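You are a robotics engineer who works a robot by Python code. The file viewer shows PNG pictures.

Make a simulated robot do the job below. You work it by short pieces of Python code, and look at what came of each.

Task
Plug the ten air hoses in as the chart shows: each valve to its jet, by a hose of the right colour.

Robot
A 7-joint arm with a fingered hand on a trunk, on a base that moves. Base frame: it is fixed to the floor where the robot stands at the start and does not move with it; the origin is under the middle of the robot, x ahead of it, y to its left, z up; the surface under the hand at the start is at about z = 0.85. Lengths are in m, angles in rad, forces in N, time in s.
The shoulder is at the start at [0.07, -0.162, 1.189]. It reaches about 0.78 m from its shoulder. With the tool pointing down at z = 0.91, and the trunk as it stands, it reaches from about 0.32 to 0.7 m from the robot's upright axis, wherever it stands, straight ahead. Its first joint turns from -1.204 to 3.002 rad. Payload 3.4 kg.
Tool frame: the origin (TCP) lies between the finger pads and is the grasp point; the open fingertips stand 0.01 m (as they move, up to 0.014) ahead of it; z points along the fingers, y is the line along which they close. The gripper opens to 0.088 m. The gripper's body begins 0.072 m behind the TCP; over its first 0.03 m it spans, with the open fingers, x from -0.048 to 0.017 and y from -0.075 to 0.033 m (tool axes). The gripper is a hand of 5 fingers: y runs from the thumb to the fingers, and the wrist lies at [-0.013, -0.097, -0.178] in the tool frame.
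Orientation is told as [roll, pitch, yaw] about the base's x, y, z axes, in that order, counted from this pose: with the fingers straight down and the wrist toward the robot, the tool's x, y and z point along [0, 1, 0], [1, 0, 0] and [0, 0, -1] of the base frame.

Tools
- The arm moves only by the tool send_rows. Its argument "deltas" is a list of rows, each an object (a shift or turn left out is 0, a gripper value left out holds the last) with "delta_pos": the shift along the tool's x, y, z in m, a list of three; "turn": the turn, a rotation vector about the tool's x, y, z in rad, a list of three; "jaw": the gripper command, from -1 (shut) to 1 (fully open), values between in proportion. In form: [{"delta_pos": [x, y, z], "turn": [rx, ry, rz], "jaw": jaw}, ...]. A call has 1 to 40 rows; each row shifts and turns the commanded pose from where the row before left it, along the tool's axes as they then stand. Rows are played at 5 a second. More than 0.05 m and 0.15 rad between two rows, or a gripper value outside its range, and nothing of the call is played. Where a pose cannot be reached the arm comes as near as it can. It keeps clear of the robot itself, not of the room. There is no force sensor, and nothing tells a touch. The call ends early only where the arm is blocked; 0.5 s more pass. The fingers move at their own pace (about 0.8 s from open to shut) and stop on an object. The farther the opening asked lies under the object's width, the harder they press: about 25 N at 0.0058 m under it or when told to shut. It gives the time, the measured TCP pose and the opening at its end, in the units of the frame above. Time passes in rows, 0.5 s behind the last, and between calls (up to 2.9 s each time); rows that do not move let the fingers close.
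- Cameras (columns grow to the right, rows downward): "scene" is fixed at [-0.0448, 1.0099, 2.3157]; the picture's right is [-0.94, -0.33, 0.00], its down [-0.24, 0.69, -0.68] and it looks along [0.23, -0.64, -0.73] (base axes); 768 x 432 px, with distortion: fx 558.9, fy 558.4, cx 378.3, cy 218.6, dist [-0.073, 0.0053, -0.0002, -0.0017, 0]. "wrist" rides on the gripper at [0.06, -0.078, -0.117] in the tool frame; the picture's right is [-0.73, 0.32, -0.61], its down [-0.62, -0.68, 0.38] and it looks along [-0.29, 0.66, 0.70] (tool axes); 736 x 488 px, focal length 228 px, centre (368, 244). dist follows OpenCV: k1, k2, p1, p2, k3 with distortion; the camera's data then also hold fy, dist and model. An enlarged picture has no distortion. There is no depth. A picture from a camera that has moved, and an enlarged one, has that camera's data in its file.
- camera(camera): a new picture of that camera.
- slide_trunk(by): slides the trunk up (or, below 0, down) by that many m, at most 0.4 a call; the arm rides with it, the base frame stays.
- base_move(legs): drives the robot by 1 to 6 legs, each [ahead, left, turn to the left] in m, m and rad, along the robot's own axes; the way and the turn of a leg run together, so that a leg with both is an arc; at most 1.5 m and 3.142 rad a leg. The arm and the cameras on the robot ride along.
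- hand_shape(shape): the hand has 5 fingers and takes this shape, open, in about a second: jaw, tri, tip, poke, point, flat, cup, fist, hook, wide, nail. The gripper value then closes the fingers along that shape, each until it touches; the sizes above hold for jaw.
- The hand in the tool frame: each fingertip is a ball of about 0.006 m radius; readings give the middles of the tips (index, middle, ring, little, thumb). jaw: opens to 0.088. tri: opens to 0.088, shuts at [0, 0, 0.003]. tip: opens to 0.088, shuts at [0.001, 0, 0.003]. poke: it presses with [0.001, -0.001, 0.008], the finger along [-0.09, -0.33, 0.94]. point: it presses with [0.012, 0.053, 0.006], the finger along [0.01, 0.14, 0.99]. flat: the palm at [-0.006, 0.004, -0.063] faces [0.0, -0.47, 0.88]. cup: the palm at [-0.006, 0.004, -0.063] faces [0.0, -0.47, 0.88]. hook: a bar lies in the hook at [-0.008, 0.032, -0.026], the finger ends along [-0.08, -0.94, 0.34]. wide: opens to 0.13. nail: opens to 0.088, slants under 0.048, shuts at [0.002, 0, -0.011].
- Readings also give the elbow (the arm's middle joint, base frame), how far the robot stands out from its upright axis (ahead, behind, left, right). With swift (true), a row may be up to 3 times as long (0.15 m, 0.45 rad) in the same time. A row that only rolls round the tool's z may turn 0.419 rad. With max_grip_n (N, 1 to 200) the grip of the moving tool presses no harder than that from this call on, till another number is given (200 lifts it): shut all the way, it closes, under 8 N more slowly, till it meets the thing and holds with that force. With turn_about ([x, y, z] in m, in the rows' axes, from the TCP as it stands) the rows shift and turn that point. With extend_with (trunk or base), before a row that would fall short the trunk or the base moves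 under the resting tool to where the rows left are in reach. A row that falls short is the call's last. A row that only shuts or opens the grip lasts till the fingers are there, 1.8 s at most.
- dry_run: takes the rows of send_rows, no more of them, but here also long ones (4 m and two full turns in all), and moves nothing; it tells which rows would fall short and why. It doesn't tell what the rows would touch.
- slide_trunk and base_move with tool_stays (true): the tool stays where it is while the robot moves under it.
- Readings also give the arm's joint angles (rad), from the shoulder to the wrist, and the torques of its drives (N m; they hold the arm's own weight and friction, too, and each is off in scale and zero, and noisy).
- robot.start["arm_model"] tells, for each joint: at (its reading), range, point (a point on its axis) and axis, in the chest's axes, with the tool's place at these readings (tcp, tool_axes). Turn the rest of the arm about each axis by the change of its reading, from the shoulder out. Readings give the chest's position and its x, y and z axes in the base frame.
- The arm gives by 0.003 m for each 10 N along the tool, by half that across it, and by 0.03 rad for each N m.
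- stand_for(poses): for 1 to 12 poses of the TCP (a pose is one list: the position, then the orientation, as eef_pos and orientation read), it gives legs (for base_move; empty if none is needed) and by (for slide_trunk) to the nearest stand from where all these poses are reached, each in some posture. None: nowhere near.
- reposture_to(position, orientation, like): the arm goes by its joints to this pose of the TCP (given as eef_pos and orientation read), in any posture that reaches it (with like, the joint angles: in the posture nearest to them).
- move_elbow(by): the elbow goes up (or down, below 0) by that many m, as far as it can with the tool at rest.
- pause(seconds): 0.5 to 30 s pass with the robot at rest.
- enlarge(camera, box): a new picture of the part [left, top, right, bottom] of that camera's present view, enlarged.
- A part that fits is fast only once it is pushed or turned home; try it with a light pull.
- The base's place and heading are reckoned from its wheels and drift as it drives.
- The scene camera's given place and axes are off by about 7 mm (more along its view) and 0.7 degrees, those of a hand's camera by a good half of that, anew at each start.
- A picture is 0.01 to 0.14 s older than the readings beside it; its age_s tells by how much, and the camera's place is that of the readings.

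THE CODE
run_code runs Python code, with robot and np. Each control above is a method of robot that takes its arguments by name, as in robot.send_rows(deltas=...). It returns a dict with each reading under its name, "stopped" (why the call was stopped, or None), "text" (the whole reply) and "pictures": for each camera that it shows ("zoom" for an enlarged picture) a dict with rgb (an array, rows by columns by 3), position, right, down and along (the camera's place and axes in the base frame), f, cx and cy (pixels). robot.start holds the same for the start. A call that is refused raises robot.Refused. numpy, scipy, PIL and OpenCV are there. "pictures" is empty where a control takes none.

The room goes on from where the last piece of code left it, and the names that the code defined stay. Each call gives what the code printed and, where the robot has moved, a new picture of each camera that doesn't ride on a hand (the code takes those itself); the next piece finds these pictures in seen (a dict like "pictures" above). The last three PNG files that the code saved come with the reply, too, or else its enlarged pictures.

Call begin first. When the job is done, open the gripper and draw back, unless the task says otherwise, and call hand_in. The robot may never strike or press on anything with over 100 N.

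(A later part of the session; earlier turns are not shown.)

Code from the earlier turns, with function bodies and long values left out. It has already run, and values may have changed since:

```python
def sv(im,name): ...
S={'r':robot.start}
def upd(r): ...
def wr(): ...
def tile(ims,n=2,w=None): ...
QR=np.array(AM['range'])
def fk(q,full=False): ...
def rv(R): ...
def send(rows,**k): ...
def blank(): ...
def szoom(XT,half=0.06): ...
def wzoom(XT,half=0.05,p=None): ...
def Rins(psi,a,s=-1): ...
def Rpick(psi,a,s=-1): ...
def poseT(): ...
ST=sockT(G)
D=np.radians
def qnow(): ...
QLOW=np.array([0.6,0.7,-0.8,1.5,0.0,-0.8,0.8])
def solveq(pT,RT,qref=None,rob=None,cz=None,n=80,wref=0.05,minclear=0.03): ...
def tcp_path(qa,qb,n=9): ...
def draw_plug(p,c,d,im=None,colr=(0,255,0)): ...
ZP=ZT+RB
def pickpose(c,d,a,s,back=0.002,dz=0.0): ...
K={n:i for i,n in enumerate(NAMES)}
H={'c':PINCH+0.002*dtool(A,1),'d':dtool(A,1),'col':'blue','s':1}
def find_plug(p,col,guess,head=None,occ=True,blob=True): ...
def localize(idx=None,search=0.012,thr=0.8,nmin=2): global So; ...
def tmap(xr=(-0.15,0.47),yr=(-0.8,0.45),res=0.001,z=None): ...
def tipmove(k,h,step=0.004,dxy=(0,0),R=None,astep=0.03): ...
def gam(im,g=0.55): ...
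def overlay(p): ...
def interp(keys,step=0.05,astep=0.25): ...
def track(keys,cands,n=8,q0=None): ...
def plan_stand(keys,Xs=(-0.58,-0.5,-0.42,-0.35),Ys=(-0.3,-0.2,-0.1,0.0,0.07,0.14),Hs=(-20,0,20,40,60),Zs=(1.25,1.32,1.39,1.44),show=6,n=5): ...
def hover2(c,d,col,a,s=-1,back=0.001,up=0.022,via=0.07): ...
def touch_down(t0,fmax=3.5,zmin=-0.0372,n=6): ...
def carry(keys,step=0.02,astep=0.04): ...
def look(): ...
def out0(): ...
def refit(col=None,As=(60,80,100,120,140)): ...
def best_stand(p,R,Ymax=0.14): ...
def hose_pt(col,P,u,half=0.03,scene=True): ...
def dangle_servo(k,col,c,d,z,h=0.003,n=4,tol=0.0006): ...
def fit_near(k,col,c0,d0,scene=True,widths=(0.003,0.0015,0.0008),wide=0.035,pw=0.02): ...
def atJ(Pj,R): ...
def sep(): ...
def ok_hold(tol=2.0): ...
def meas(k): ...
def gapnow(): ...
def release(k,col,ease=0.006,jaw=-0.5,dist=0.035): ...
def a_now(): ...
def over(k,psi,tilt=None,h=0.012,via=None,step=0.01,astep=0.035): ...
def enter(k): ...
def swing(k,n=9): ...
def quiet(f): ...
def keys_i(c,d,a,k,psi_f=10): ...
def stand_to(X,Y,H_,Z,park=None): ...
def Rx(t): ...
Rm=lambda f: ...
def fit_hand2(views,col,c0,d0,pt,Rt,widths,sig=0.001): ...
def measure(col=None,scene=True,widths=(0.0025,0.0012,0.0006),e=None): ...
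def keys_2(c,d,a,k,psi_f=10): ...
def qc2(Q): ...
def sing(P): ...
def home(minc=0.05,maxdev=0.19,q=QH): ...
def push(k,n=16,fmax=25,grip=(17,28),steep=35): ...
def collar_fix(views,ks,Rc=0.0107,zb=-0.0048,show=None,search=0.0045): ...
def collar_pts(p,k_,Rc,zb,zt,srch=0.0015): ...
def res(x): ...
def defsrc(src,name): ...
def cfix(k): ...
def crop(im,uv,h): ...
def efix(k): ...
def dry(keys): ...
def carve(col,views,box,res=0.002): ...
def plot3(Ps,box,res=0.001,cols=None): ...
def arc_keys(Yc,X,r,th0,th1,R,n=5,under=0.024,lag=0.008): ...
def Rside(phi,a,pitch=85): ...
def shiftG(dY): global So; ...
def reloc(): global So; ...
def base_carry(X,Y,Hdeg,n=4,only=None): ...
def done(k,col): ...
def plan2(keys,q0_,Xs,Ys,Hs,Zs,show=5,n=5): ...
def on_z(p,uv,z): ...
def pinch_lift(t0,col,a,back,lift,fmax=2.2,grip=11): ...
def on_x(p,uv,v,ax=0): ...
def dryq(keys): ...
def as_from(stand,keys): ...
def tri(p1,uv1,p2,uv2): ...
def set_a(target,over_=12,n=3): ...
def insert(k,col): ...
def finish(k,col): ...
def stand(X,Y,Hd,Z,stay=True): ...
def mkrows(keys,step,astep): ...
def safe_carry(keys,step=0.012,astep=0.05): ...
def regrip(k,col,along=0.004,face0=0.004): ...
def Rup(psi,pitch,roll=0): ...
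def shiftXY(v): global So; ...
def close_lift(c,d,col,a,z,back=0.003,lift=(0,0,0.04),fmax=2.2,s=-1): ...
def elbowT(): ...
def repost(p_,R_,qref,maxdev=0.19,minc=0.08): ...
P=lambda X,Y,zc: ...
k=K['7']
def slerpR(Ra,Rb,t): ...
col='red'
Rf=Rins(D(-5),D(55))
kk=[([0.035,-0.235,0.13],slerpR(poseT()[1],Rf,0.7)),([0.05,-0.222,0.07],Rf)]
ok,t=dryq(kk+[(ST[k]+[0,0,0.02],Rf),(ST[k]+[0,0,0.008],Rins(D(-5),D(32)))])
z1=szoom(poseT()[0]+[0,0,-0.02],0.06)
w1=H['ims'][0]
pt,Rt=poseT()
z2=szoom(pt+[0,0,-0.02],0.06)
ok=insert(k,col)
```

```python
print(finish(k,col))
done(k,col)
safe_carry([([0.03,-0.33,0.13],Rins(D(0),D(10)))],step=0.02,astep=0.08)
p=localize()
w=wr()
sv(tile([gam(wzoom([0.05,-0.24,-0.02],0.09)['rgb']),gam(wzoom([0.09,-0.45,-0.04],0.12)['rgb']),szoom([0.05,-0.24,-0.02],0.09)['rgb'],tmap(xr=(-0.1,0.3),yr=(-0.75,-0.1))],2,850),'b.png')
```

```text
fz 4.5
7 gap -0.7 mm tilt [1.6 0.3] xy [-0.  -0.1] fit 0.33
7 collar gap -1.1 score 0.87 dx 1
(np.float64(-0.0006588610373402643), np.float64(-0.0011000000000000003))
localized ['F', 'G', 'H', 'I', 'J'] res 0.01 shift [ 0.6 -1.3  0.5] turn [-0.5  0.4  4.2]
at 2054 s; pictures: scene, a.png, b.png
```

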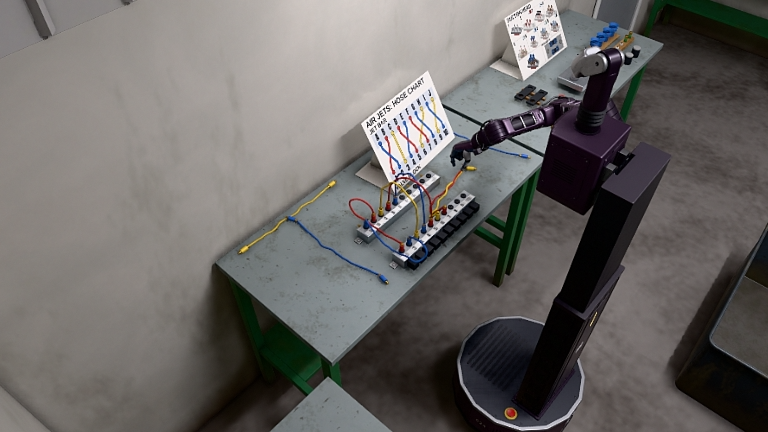

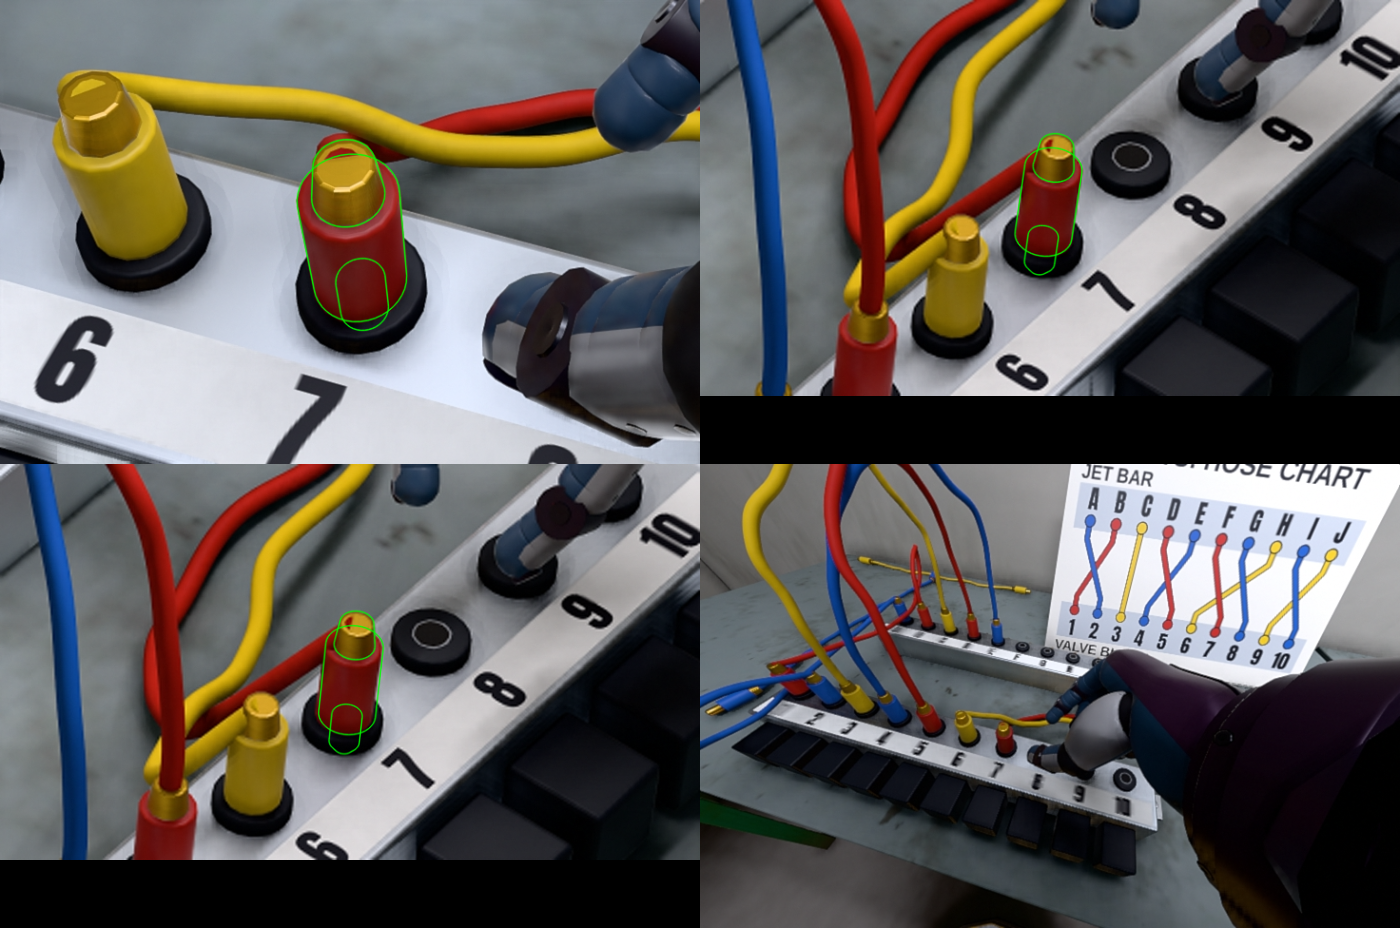

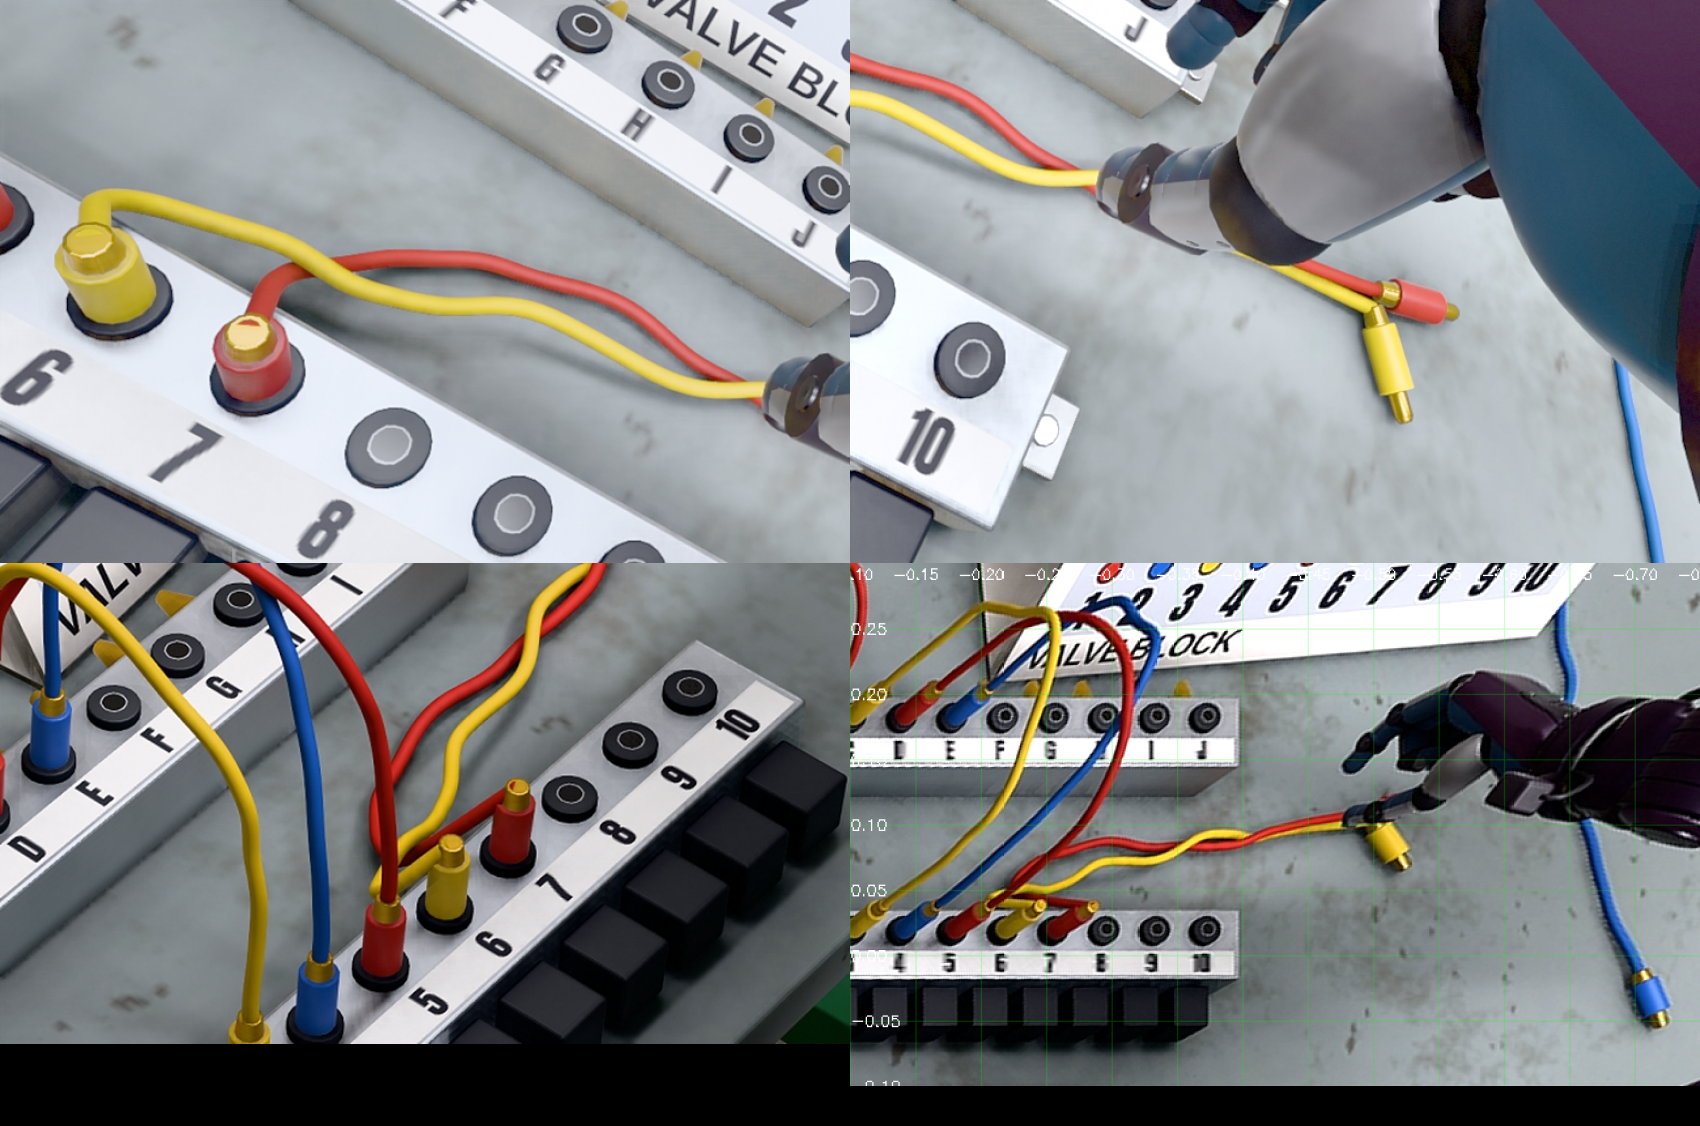

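```python
k=K['F']
safe_carry([([0.10,-0.49,0.06],Rpick(D(0),D(62)))],step=0.025,astep=0.1)
z=wzoom([0.11,-0.51,ZP],0.06)
c,d,e=find_plug(z,'red',np.array([0.115,-0.515,ZP]),D(-90)); print(c.round(4),d.round(3),e,np.degrees(np.arctan2(d[1],d[0])))
cy,dy,e=find_plug(z,'yellow',np.array([0.085,-0.5,ZP]),D(-150)); print(cy.round(4),dy.round(3),e,np.degrees(np.arctan2(dy[1],dy[0])))
a=D(58); pg,Rg=pickpose(c,d,a,-1,0.001)
kF=[(pg,Rg),(pg+[0,0,0.05],Rg),([0.15,-0.42,0.11],Rins(D(5),D(10))),([0.16,-0.30,0.16],Rins(D(10),D(40))),([0.16,ST[k][1]-0.01,0.13],Rins(D(10),D(52))),(ST[k]+[0,0,0.035],Rins(D(10),D(55))),(ST[k]+[0,0,0.01],Rins(D(10),D(33)))]
print(dryq(kF))
sv(tile([draw_plug(z,c,d),tmap(xr=(-0.1,0.3),yr=(-0.75,-0.1))],2,850),'b.png')
```

```text
[ 0.1186 -0.521  -0.0381] [ 0.255 -0.967  0.   ] 0.2432332852702206 -75.23161351390972
[ 0.0881 -0.5115 -0.0381] [-0.819 -0.574  0.   ] 0.17489494046897702 -144.99607021432018
(True, 'every row is in reach')
at 2056 s; pictures: scene, b.png
```

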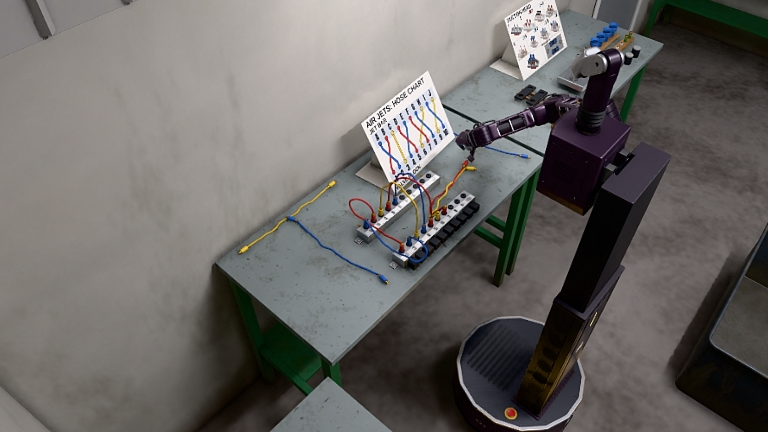

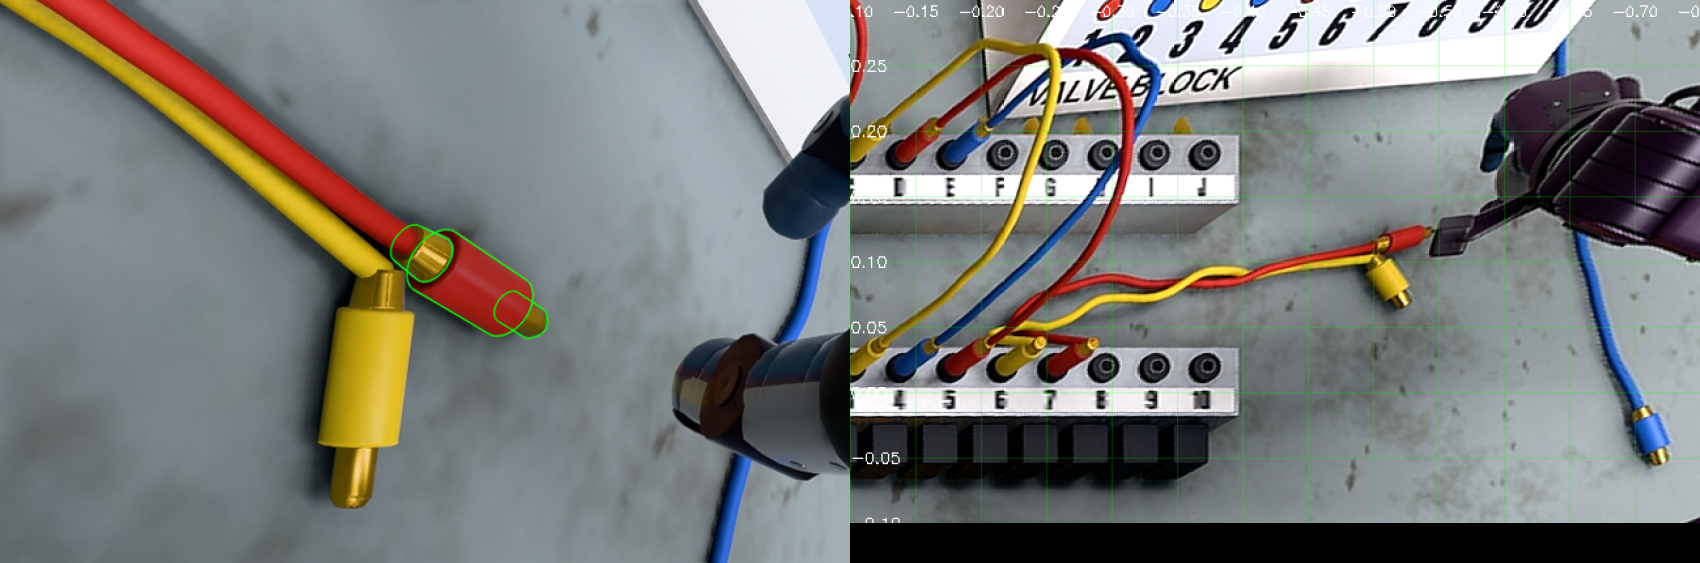

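```python
col='red'
c,d,z=hover2(c,d,col,a,s=-1,back=0.0,via=0)
im0=draw_plug(z,c,d)
close_lift(c,d,col,a,z,back=0.0,lift=(0.003,0.003,0.035))
send([{'jaw':-1}],max_grip_n=15)
sv(tile([im0,H['ims'][0],szoom([0.08,-0.36,0.0],0.2)['rgb']],3,650),'a.png')
```

```text
plug [ 0.1167 -0.5205 -0.0381] [ 0.256 -0.967  0.   ] 0.2 q [ 0.81  0.64 -1.54  1.26  0.03 -0.88  0.96]
 z -0.0319 fz 0.1
 z -0.0334 fz 0.0
 z -0.0347 fz 0.9
 z -0.0347 fz 1.2
 z -0.0350 fz 3.9
[[0.1, 12.9, 4.8], [-7.7, -3.4, -40.8], [0.2, -10.7, 3.4]]
plug [ 0.1216 -0.5198 -0.0022] [ 0.27 -0.96  0.03] err 0.23 | tool [-1.2  1.5  3.1] [-0.86  0.01  0.5 ] a 60 out -0.3 along 1.6 sh [0. 0. 0.] 
(np.float64(-1.6), np.float64(-0.4))
at 2066 s; pictures: scene, a.png
```

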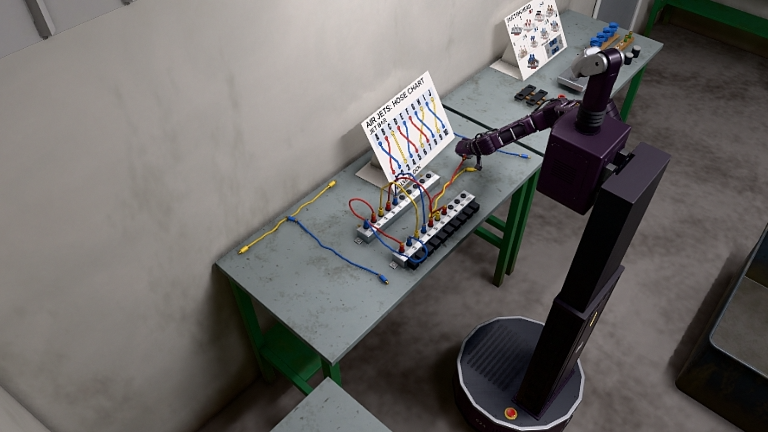

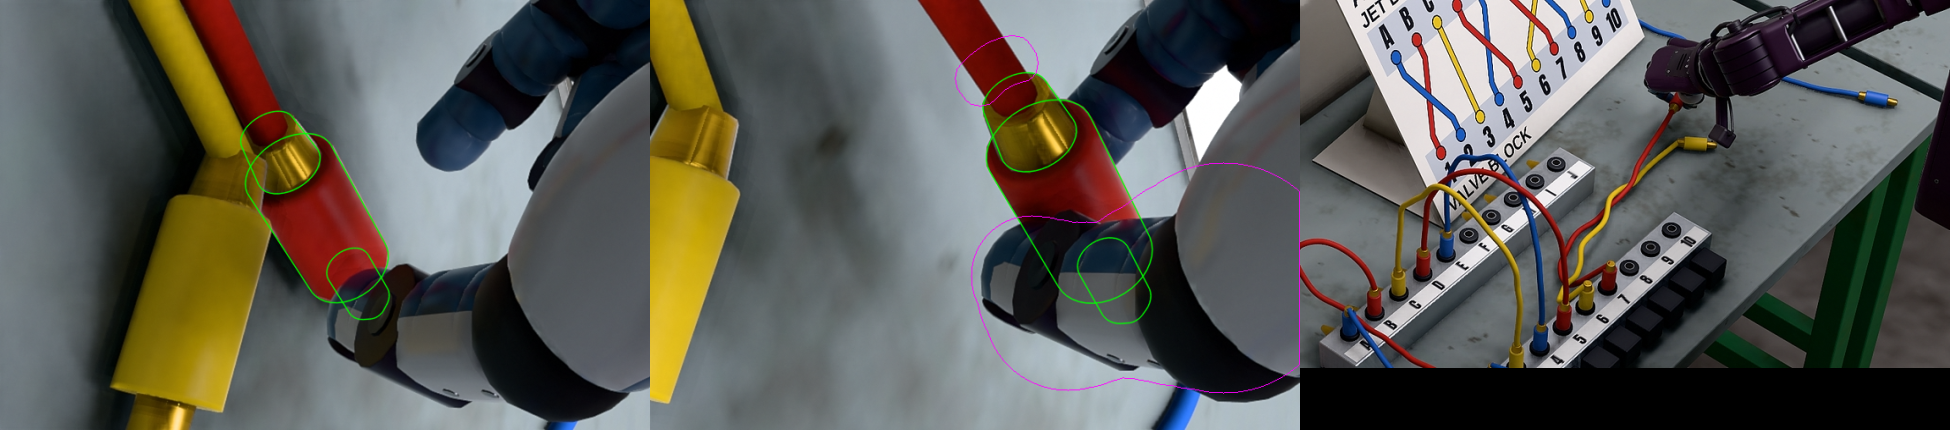

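```python
kk=[([0.122,-0.505,0.03],Rins(D(12),D(15))),([0.12,-0.46,0.06],Rins(D(10),D(48))),([0.115,-0.41,0.07],Rins(D(10),D(52)))]
safe_carry(kk,step=0.008,astep=0.06)
look(); print(out0(),qnow().round(2))
sv(tile([gam(wr()['rgb']),H['ims'][0],szoom([0.07,-0.32,0.0],0.18)['rgb']],2,850),'a.png')
```

```text
plug [ 0.1154 -0.4094  0.0695] [ 0.03 -0.56 -0.83] err 0.18 | tool [-0.5  1.   1.9] [-1.   -0.07  0.07] a 86 out -0.6 along 0.7 sh [0. 0. 0.] 
(np.float64(-2.0), np.float64(-0.0)) [ 0.73  0.71 -1.14  1.01  2.44 -0.64 -0.53]
at 2072 s; pictures: scene, a.png
```

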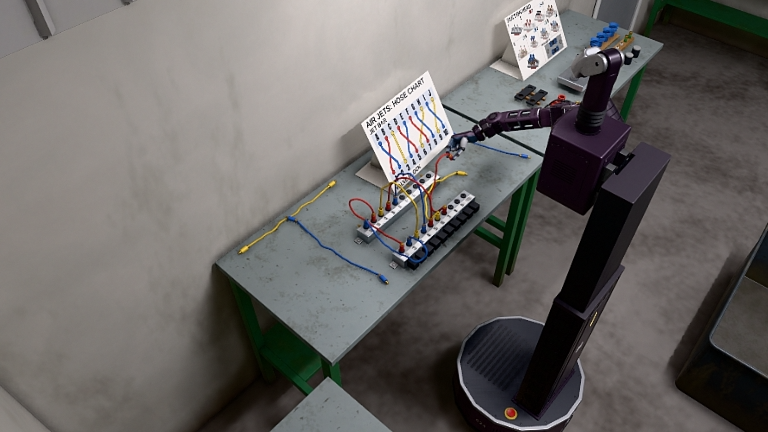

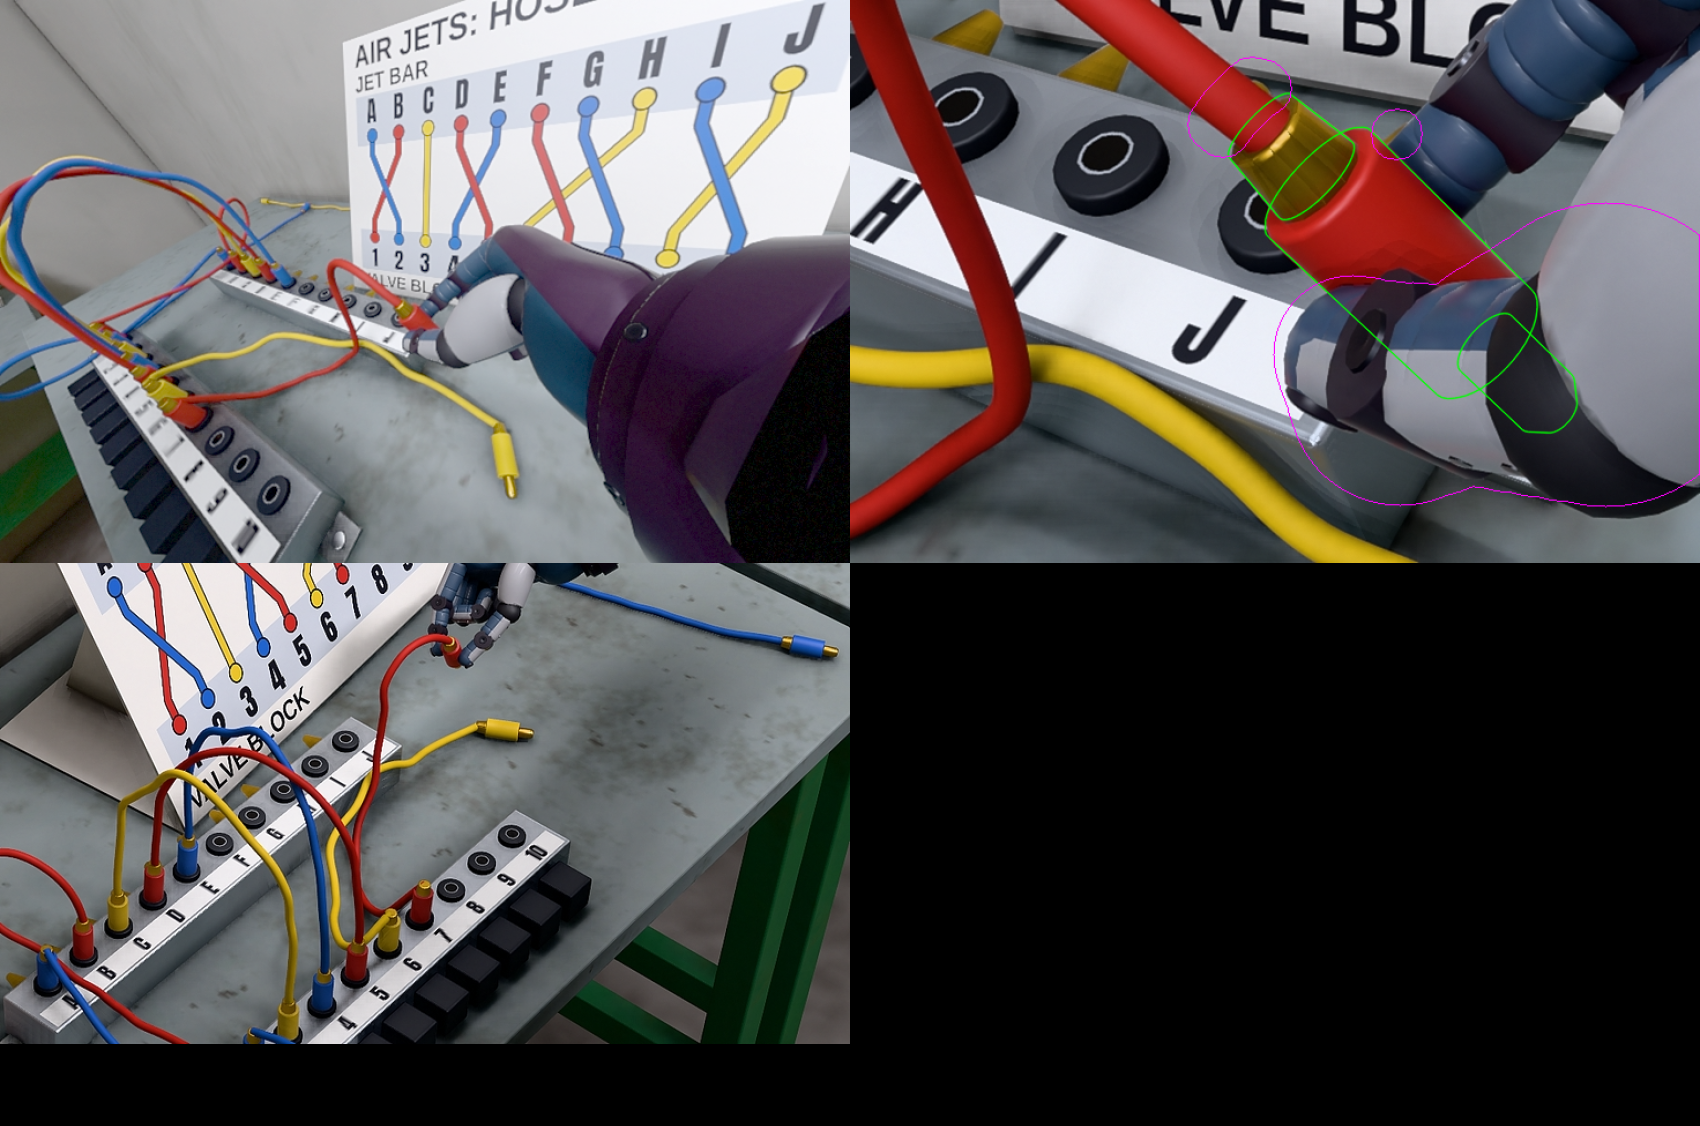

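```python
kk=[([0.135,-0.34,0.15],Rins(D(10),D(52))),([0.16,-0.235,0.17],Rins(D(0),D(52)))]
ok,t=dryq(kk+[([0.16,-0.2,0.12],Rins(D(-20),D(52))),(ST[k]+[0,0,0.03],Rins(D(5),D(50))),(ST[k]+[0,0,0.01],Rins(D(5),D(33)))]); print(ok,t)
if ok: safe_carry(kk,step=0.01,astep=0.06)
look(); print(out0(),qnow().round(2))
sv(tile([gam(wr()['rgb']),H['ims'][0],szoom([0.08,-0.28,0.08],0.22)['rgb']],2,850),'a.png')
```

```text
True every row is in reach
plug [ 0.1598 -0.235   0.1683] [ 0.02 -0.73 -0.68] err 0.14 | tool [-0.7  1.3  2.2] [-0.99  0.02 -0.15] a 99 out -0.1 along 1.1 sh [0. 0. 0.] 
(np.float64(-2.1), np.float64(0.4)) [ 1.5   0.44 -2.22  1.43  2.4   0.22  0.43]
at 2077 s; pictures: scene, a.png
```

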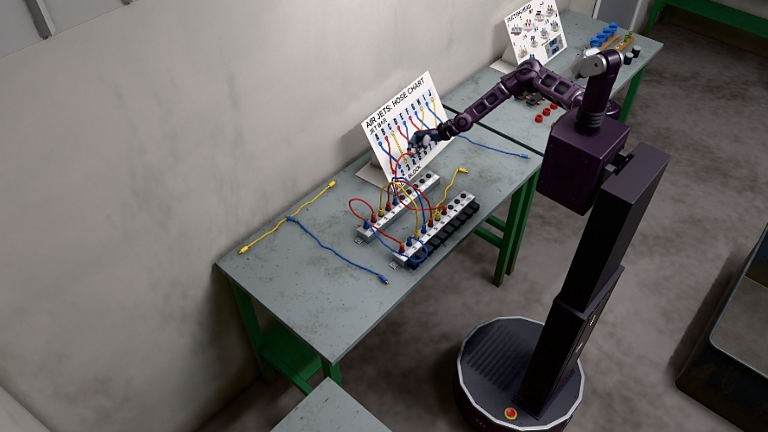

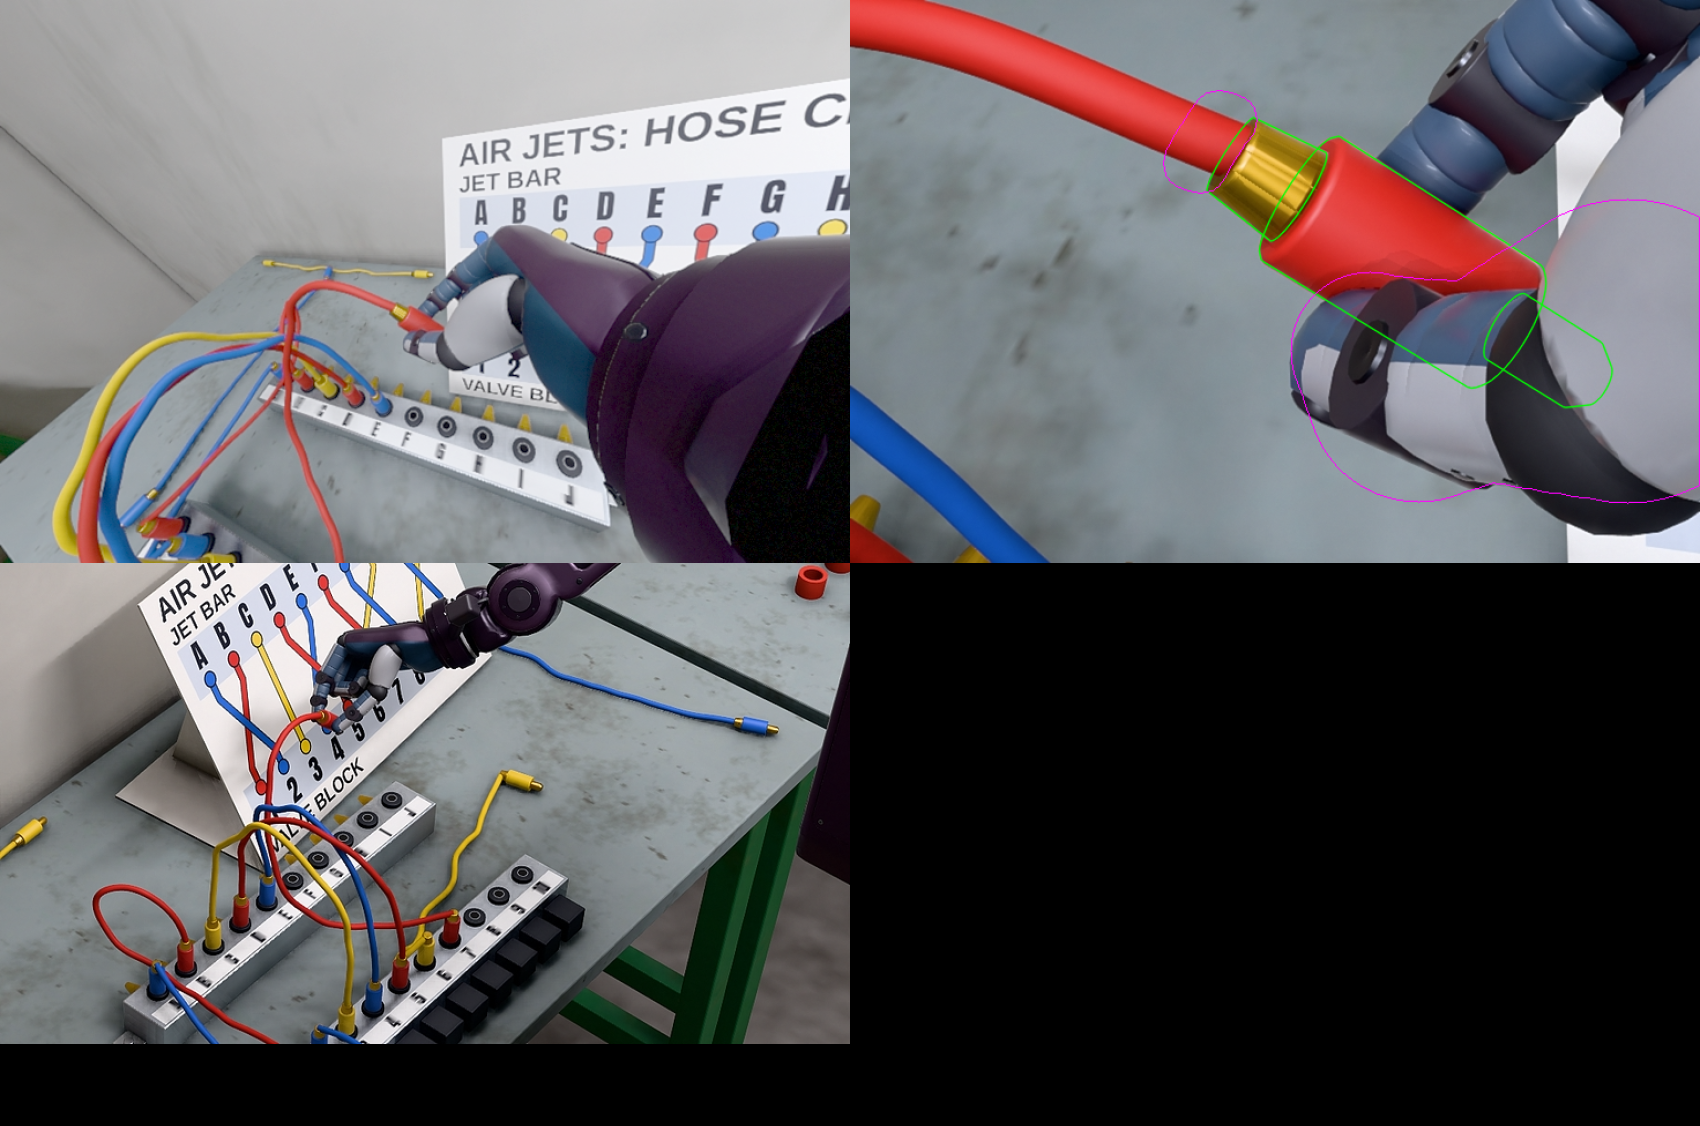

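```python
kk=[([0.16,-0.245,0.10],Rins(D(-8),D(52))),([0.16,-0.245,0.06],Rins(D(-30),D(52)))]
ok,t=dryq(kk+[([0.16,-0.245,0.05],Rins(D(-50),D(52))),(ST[k]+[0,0,0.03],Rins(D(-20),D(50))),(ST[k]+[0,0,0.01],Rins(D(-20),D(33)))]); print(ok,t)
if ok: safe_carry(kk,step=0.008,astep=0.05)
look(); print(out0(),qnow().round(2))
sv(tile([gam(wr()['rgb']),H['ims'][0],szoom([0.08,-0.22,0.06],0.19)['rgb']],2,850),'a.png')
```

```text
False would fall short: row 8 (row 8: joint 5 at its end (1 is at the shoulder); short by 0.015 m and 0.244 rad; another posture of the arm reaches the last
plug [ 0.1598 -0.235   0.1684] [ 0.02 -0.73 -0.68] err 0.13 | tool [-0.7  1.2  2.1] [-0.99  0.02 -0.15] a 99 out -0.3 along 1.0 sh [0. 0. 0.] 
(np.float64(-2.1), np.float64(0.4)) [ 1.5   0.44 -2.22  1.43  2.4   0.22  0.43]
at 2077 s; pictures: scene, a.png
```

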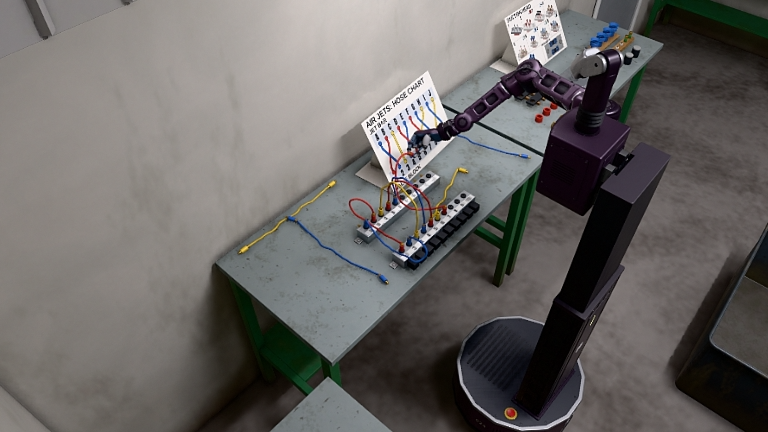

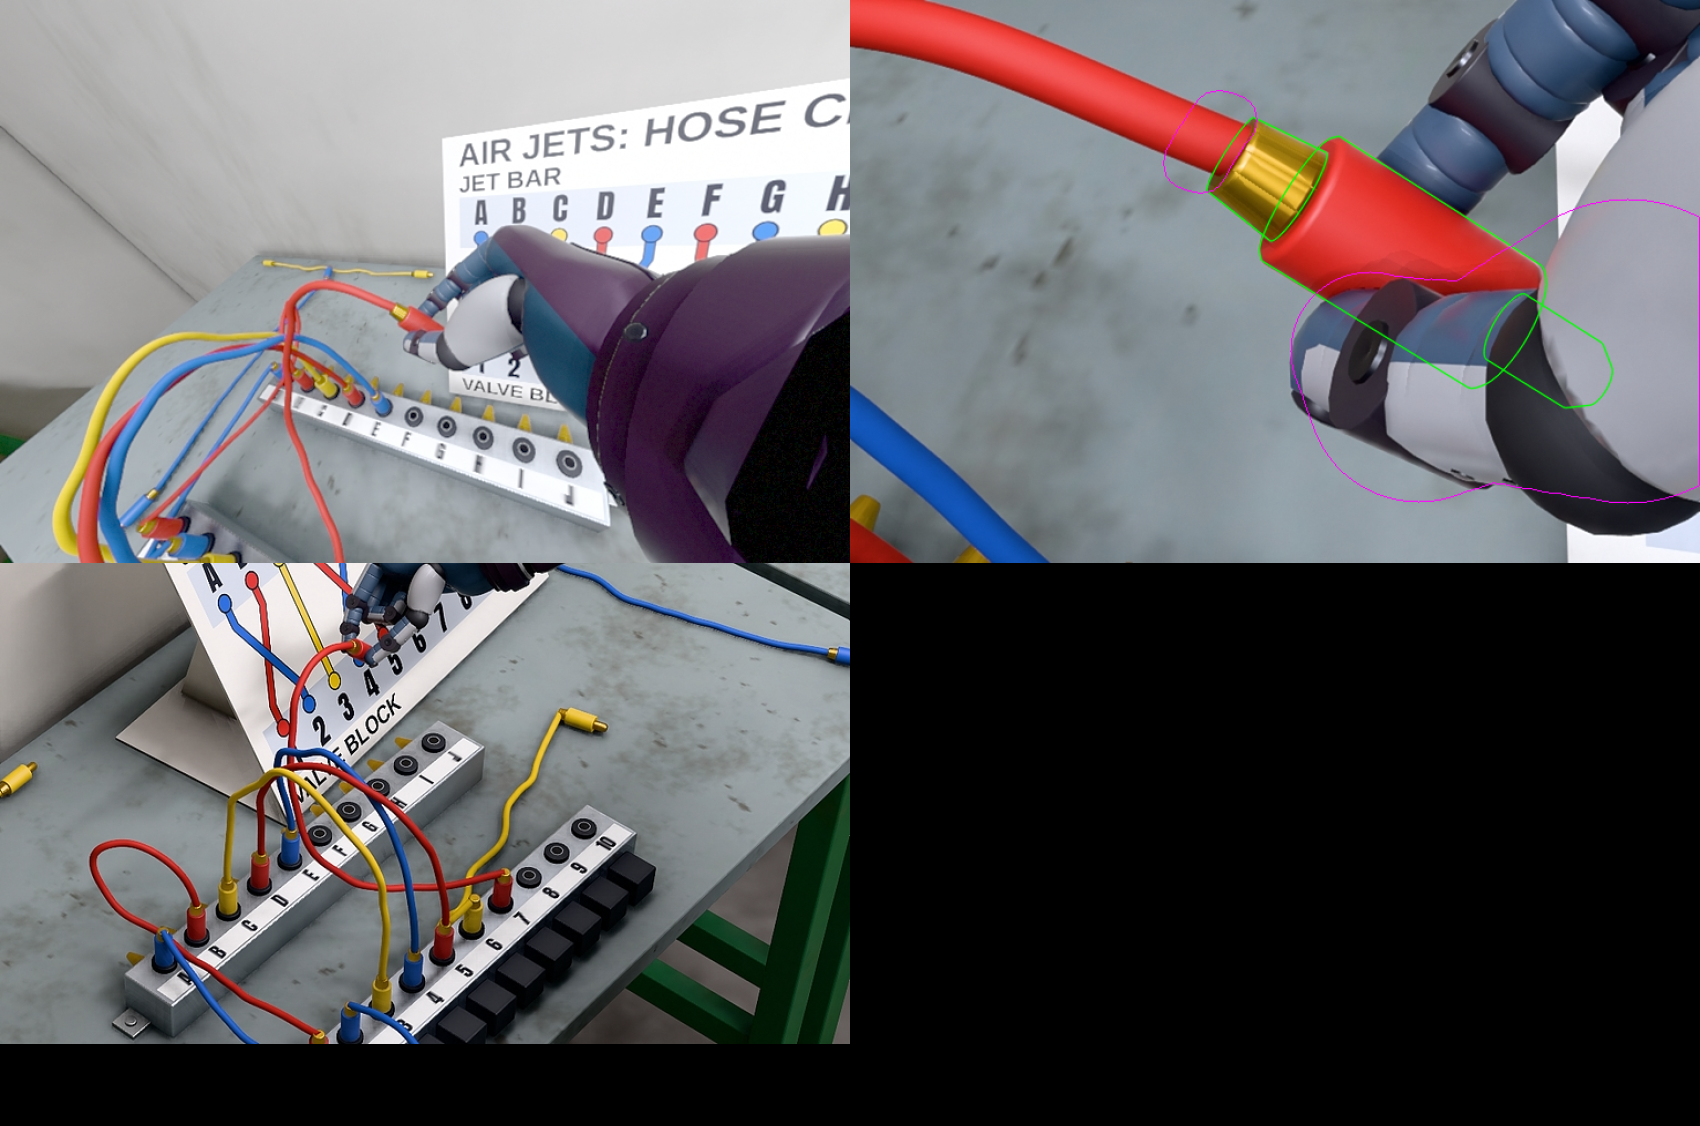

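```python
pt,Rt=poseT(); qa=qnow()
for qref in ([0.7,0.6,-1.2,1.4,0.3,-0.2,1.8],[1.0,0.5,-1.6,1.4,0.8,-0.1,1.6],[0.5,0.7,-0.8,1.4,-0.3,-0.3,2.0]):
    qq,cc=solveq(pt,Rt,qref=np.array(qref),wref=1.0)
    tp=tcp_path(qa,qq,n=11); dev=np.linalg.norm(tp-tp[0],axis=1).max()
    Rs_=[fk(qa+(qq-qa)*t)[1] for t in np.linspace(0,1,11)]
    print(qq.round(2),'dev %.3f'%dev,'ang %.0f'%max(np.degrees(np.linalg.norm(rv(Rs_[0].T@R_))) for R_ in Rs_),(tp[5]-tp[0]).round(3))
print(elbowT(), QLOW if False else '')
print([j['range'] for j in robot.start['arm_model']['joints']] if isinstance(robot.start['arm_model'],dict) and 'joints' in robot.start['arm_model'] else QR)
blank()
```

```text
[ 1.17  0.56 -1.65  1.43  0.75 -0.22  1.68] dev 0.041 ang 10 [-0.03   0.028  0.005]
[ 1.13  0.56 -1.58  1.43  0.83 -0.24  1.56] dev 0.044 ang 10 [-0.031  0.031  0.006]
[ 1.25  0.55 -1.78  1.43  0.5  -0.17  2.02] dev 0.037 ang 9 [-0.03   0.022  0.002]
[-0.074 -0.537  0.435] 
[[-1.1519  2.9671]
 [-0.4014  2.5656]
 [-2.5656  2.5656]
 [ 0.0349  2.5133]
 [-2.8623  2.8623]
 [-1.4137  1.4137]
 [-3.002   3.002 ]]
at 2077 s; pictures: n.png
```

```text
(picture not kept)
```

```python
safe_carry([([0.165,-0.265,0.16],None)],step=0.01)
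pt,Rt=poseT()
repost(pt,Rt,[0.7,0.6,-1.2,1.4,0.3,-0.2,1.8],maxdev=0.07,minc=0.02)
look(); print(out0())
ok,t=dryq(kk+[([0.16,-0.245,0.05],Rins(D(-50),D(52))),(ST[k]+[0,0,0.03],Rins(D(-20),D(50))),(ST[k]+[0,0,0.01],Rins(D(-20),D(33)))]); print(ok,t)
if ok: safe_carry(kk,step=0.008,astep=0.05)
look(); print(out0(),qnow().round(2))
sv(tile([gam(wr()['rgb']),H['ims'][0],szoom([0.08,-0.22,0.06],0.19)['rgb']],2,850),'a.png')
```

```text
jgo q [ 1.23  0.59 -1.77  1.39  0.67 -0.11  1.83] margin 0.79 dev 0.021 clear ('chart', 0.113)
Traceback (most recent call last):
  File "code366", line 3, in <module>
    repost(pt,Rt,[0.7,0.6,-1.2,1.4,0.3,-0.2,1.8],maxdev=0.07,minc=0.02)
    ~~~~~~^^^^^^^^^^^^^^^^^^^^^^^^^^^^^^^^^^^^^^^^^^^^^^^^^^^^^^^^^^^^^
  File "code301", line 2, in repost
    qq=solveq(np.array(p_,float),R_,qref=np.array(qref,float),wref=1.0)[0]; jgo(np.array(p_,float),R_,q=qq,maxdev=maxdev,minc=minc); print(qnow().round(2))
                                                                            ~~~^^^^^^^^^^^^^^^^^^^^^^^^^^^^^^^^^^^^^^^^^^^^^^^^^^^^
  File "code25", line 27, in jgo
    r=upd(robot.reposture_to(position=T2B(pT).tolist(),orientation=R2ori(Rz(G['th'])@RT).tolist(),like=[float(x) for x in q]))
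          ~~~~~~~~~~~~~~~~~~^^^^^^^^^^^^^^^^^^^^^^^^^^^^^^^^^^^^^^^^^^^^^^^^^^^^^^^^^^^^^^^^^^^^^^^^^^^^^^^^^^^^^^^^^^^^^^^^^
Refused: it found no way there; nothing moved
at 2079 s; pictures: scene
```

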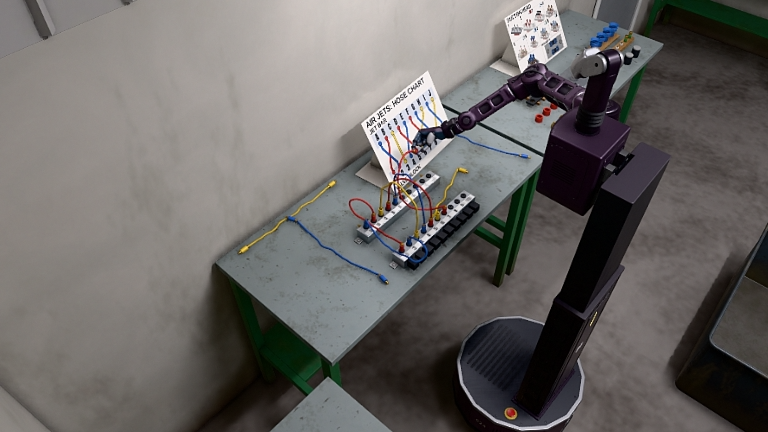

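```python
print(qnow().round(2))
r=upd(robot.move_elbow(by=-0.12)); print(r['stopped'],qnow().round(2),elbowT())
look(); print(out0())
tail=[([0.16,-0.245,0.05],Rins(D(-50),D(52))),(ST[k]+[0,0,0.03],Rins(D(-20),D(50))),(ST[k]+[0,0,0.01],Rins(D(-20),D(33)))]
print(dryq(kk)); print(dryq(kk+tail)); print(dryq(kk+tail[1:]))
blank()
```

```text
[ 1.41  0.52 -2.1   1.39  2.28  0.14  0.44]
None [ 1.33  0.55 -1.96  1.38  2.77  0.09 -0.15] [-0.095 -0.566  0.396]
plug [ 0.1637 -0.2632  0.1583] [-0.   -0.75 -0.66] err 0.14 | tool [-0.3  1.   1.9] [-0.98 -0.   -0.18] a 100 out -0.5 along 0.7 sh [0. 0. 0.] 
(np.float64(-2.0), np.float64(0.3))
(True, 'every row is in reach')
(False, 'would fall short: row 8 (row 8: joint 5 at its end (1 is at the shoulder); short by 0.019 m and 0.262 rad; another posture of the arm reaches the last')
(False, 'would fall short: row 5 (row 5: joint 5 at its end (1 is at the shoulder); short by 0.017 m and 0.262 rad; another posture of the arm reaches the last')
at 2080 s; pictures: scene, n.png
```

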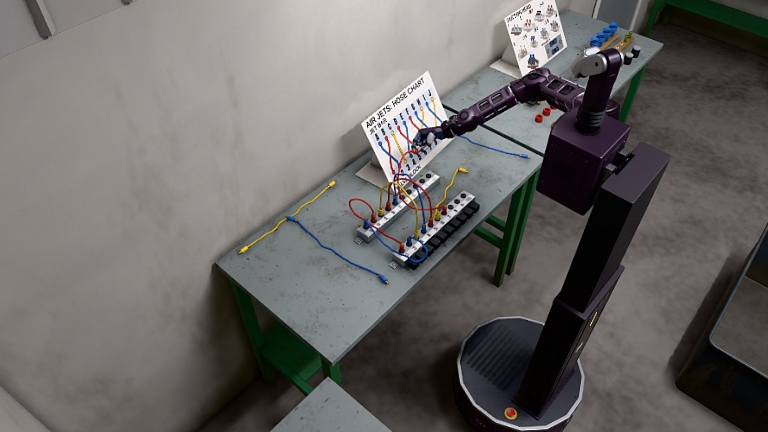

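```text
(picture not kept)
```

```python
defsrc('''
def unwind(q5_to=0.5,amp=0.22,n=8,go=True):
    "cone about the resting TCP: through the straight wrist to q6<0, then q5 to q5_to"
    pt,Rt=poseT(); qa=qnow(); Ra=fk(qa)[1]; keys=[]
    def key(q5,q6):
        q=qa.copy(); q[4]=q5; q[5]=q6; q[6]=qa[6]+qa[4]-q5
        return (pt,Rt@Ra.T@fk(q)[1])
    if qa[5]>-amp: keys.append(key(qa[4],-amp))
    for q5 in np.linspace(qa[4],q5_to,n+1)[1:]: keys.append(key(q5,min(-amp,qa[5]) if False else -amp))
    print('max turn %.0f'%max(np.degrees(np.linalg.norm(rv(Rt.T@R_))) for _,R_ in keys))
    if go:
        for kk_ in keys: carry([kk_],astep=0.04); print(qnow().round(2))
    return keys
''','unwind')
r=upd(robot.move_elbow(by=0.025)); print(qnow().round(2))
ks=unwind(n=5)
look(); print(out0())
print(dryq(kk)); print(dryq(kk+tail)); print(dryq(kk+tail[1:]))
blank()
```

```text
[ 1.42  0.52 -2.12  1.39  2.21  0.15  0.52]
max turn 21
[ 1.37  0.44 -1.85  1.1   2.17 -0.53  0.46]
[ 1.44  0.44 -1.98  1.18  2.09 -0.44  0.63]
[ 1.55  0.4  -2.15  1.26  1.98 -0.3   0.88]
[ 1.7   0.3  -2.48  1.35  1.88 -0.04  1.23]
[ 1.61  0.45 -2.17  1.46  1.06 -0.3   1.84]
[ 1.49  0.52 -2.    1.51  0.78 -0.39  1.96]
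plug [ 0.1645 -0.2639  0.1557] [-0.1  -0.95 -0.29] err 0.15 | tool [-0.4  1.1  2.9] [-0.92  0.02 -0.38] a 112 out 0.6 along 0.5 sh [0. 0. 0.] 
(np.float64(-1.2), np.float64(0.4))
(True, 'every row is in reach')
(True, 'every row is in reach')
(True, 'every row is in reach')
at 2089 s; pictures: scene, n.png
```

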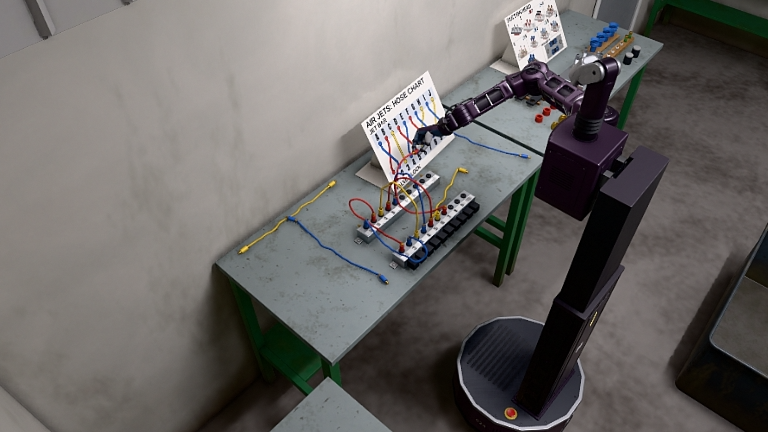

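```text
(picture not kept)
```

```python
kk=[([0.16,-0.255,0.10],Rins(D(-15),D(42))),([0.16,-0.25,0.055],Rins(D(-45),D(42)))]
ok,t=dryq(kk); print(ok,t)
if ok: safe_carry(kk,step=0.008,astep=0.05)
look(); print(out0(),qnow().round(2))
sv(tile([gam(wr()['rgb']),H['ims'][0],szoom([0.08,-0.22,0.06],0.19)['rgb']],2,850),'a.png')
```

```text
True every row is in reach
plug [ 0.16   -0.2505  0.0532] [-0.6  -0.66 -0.45] err 0.19 | tool [-0.1  0.1  1.4] [-0.96  0.05 -0.27] a 105 out -1.0 along 0.6 sh [0. 0. 0.] 
(np.float64(-1.1), np.float64(0.6)) [ 0.88  0.29 -1.52  1.36 -0.05 -1.1   2.56]
at 2094 s; pictures: scene, a.png
```

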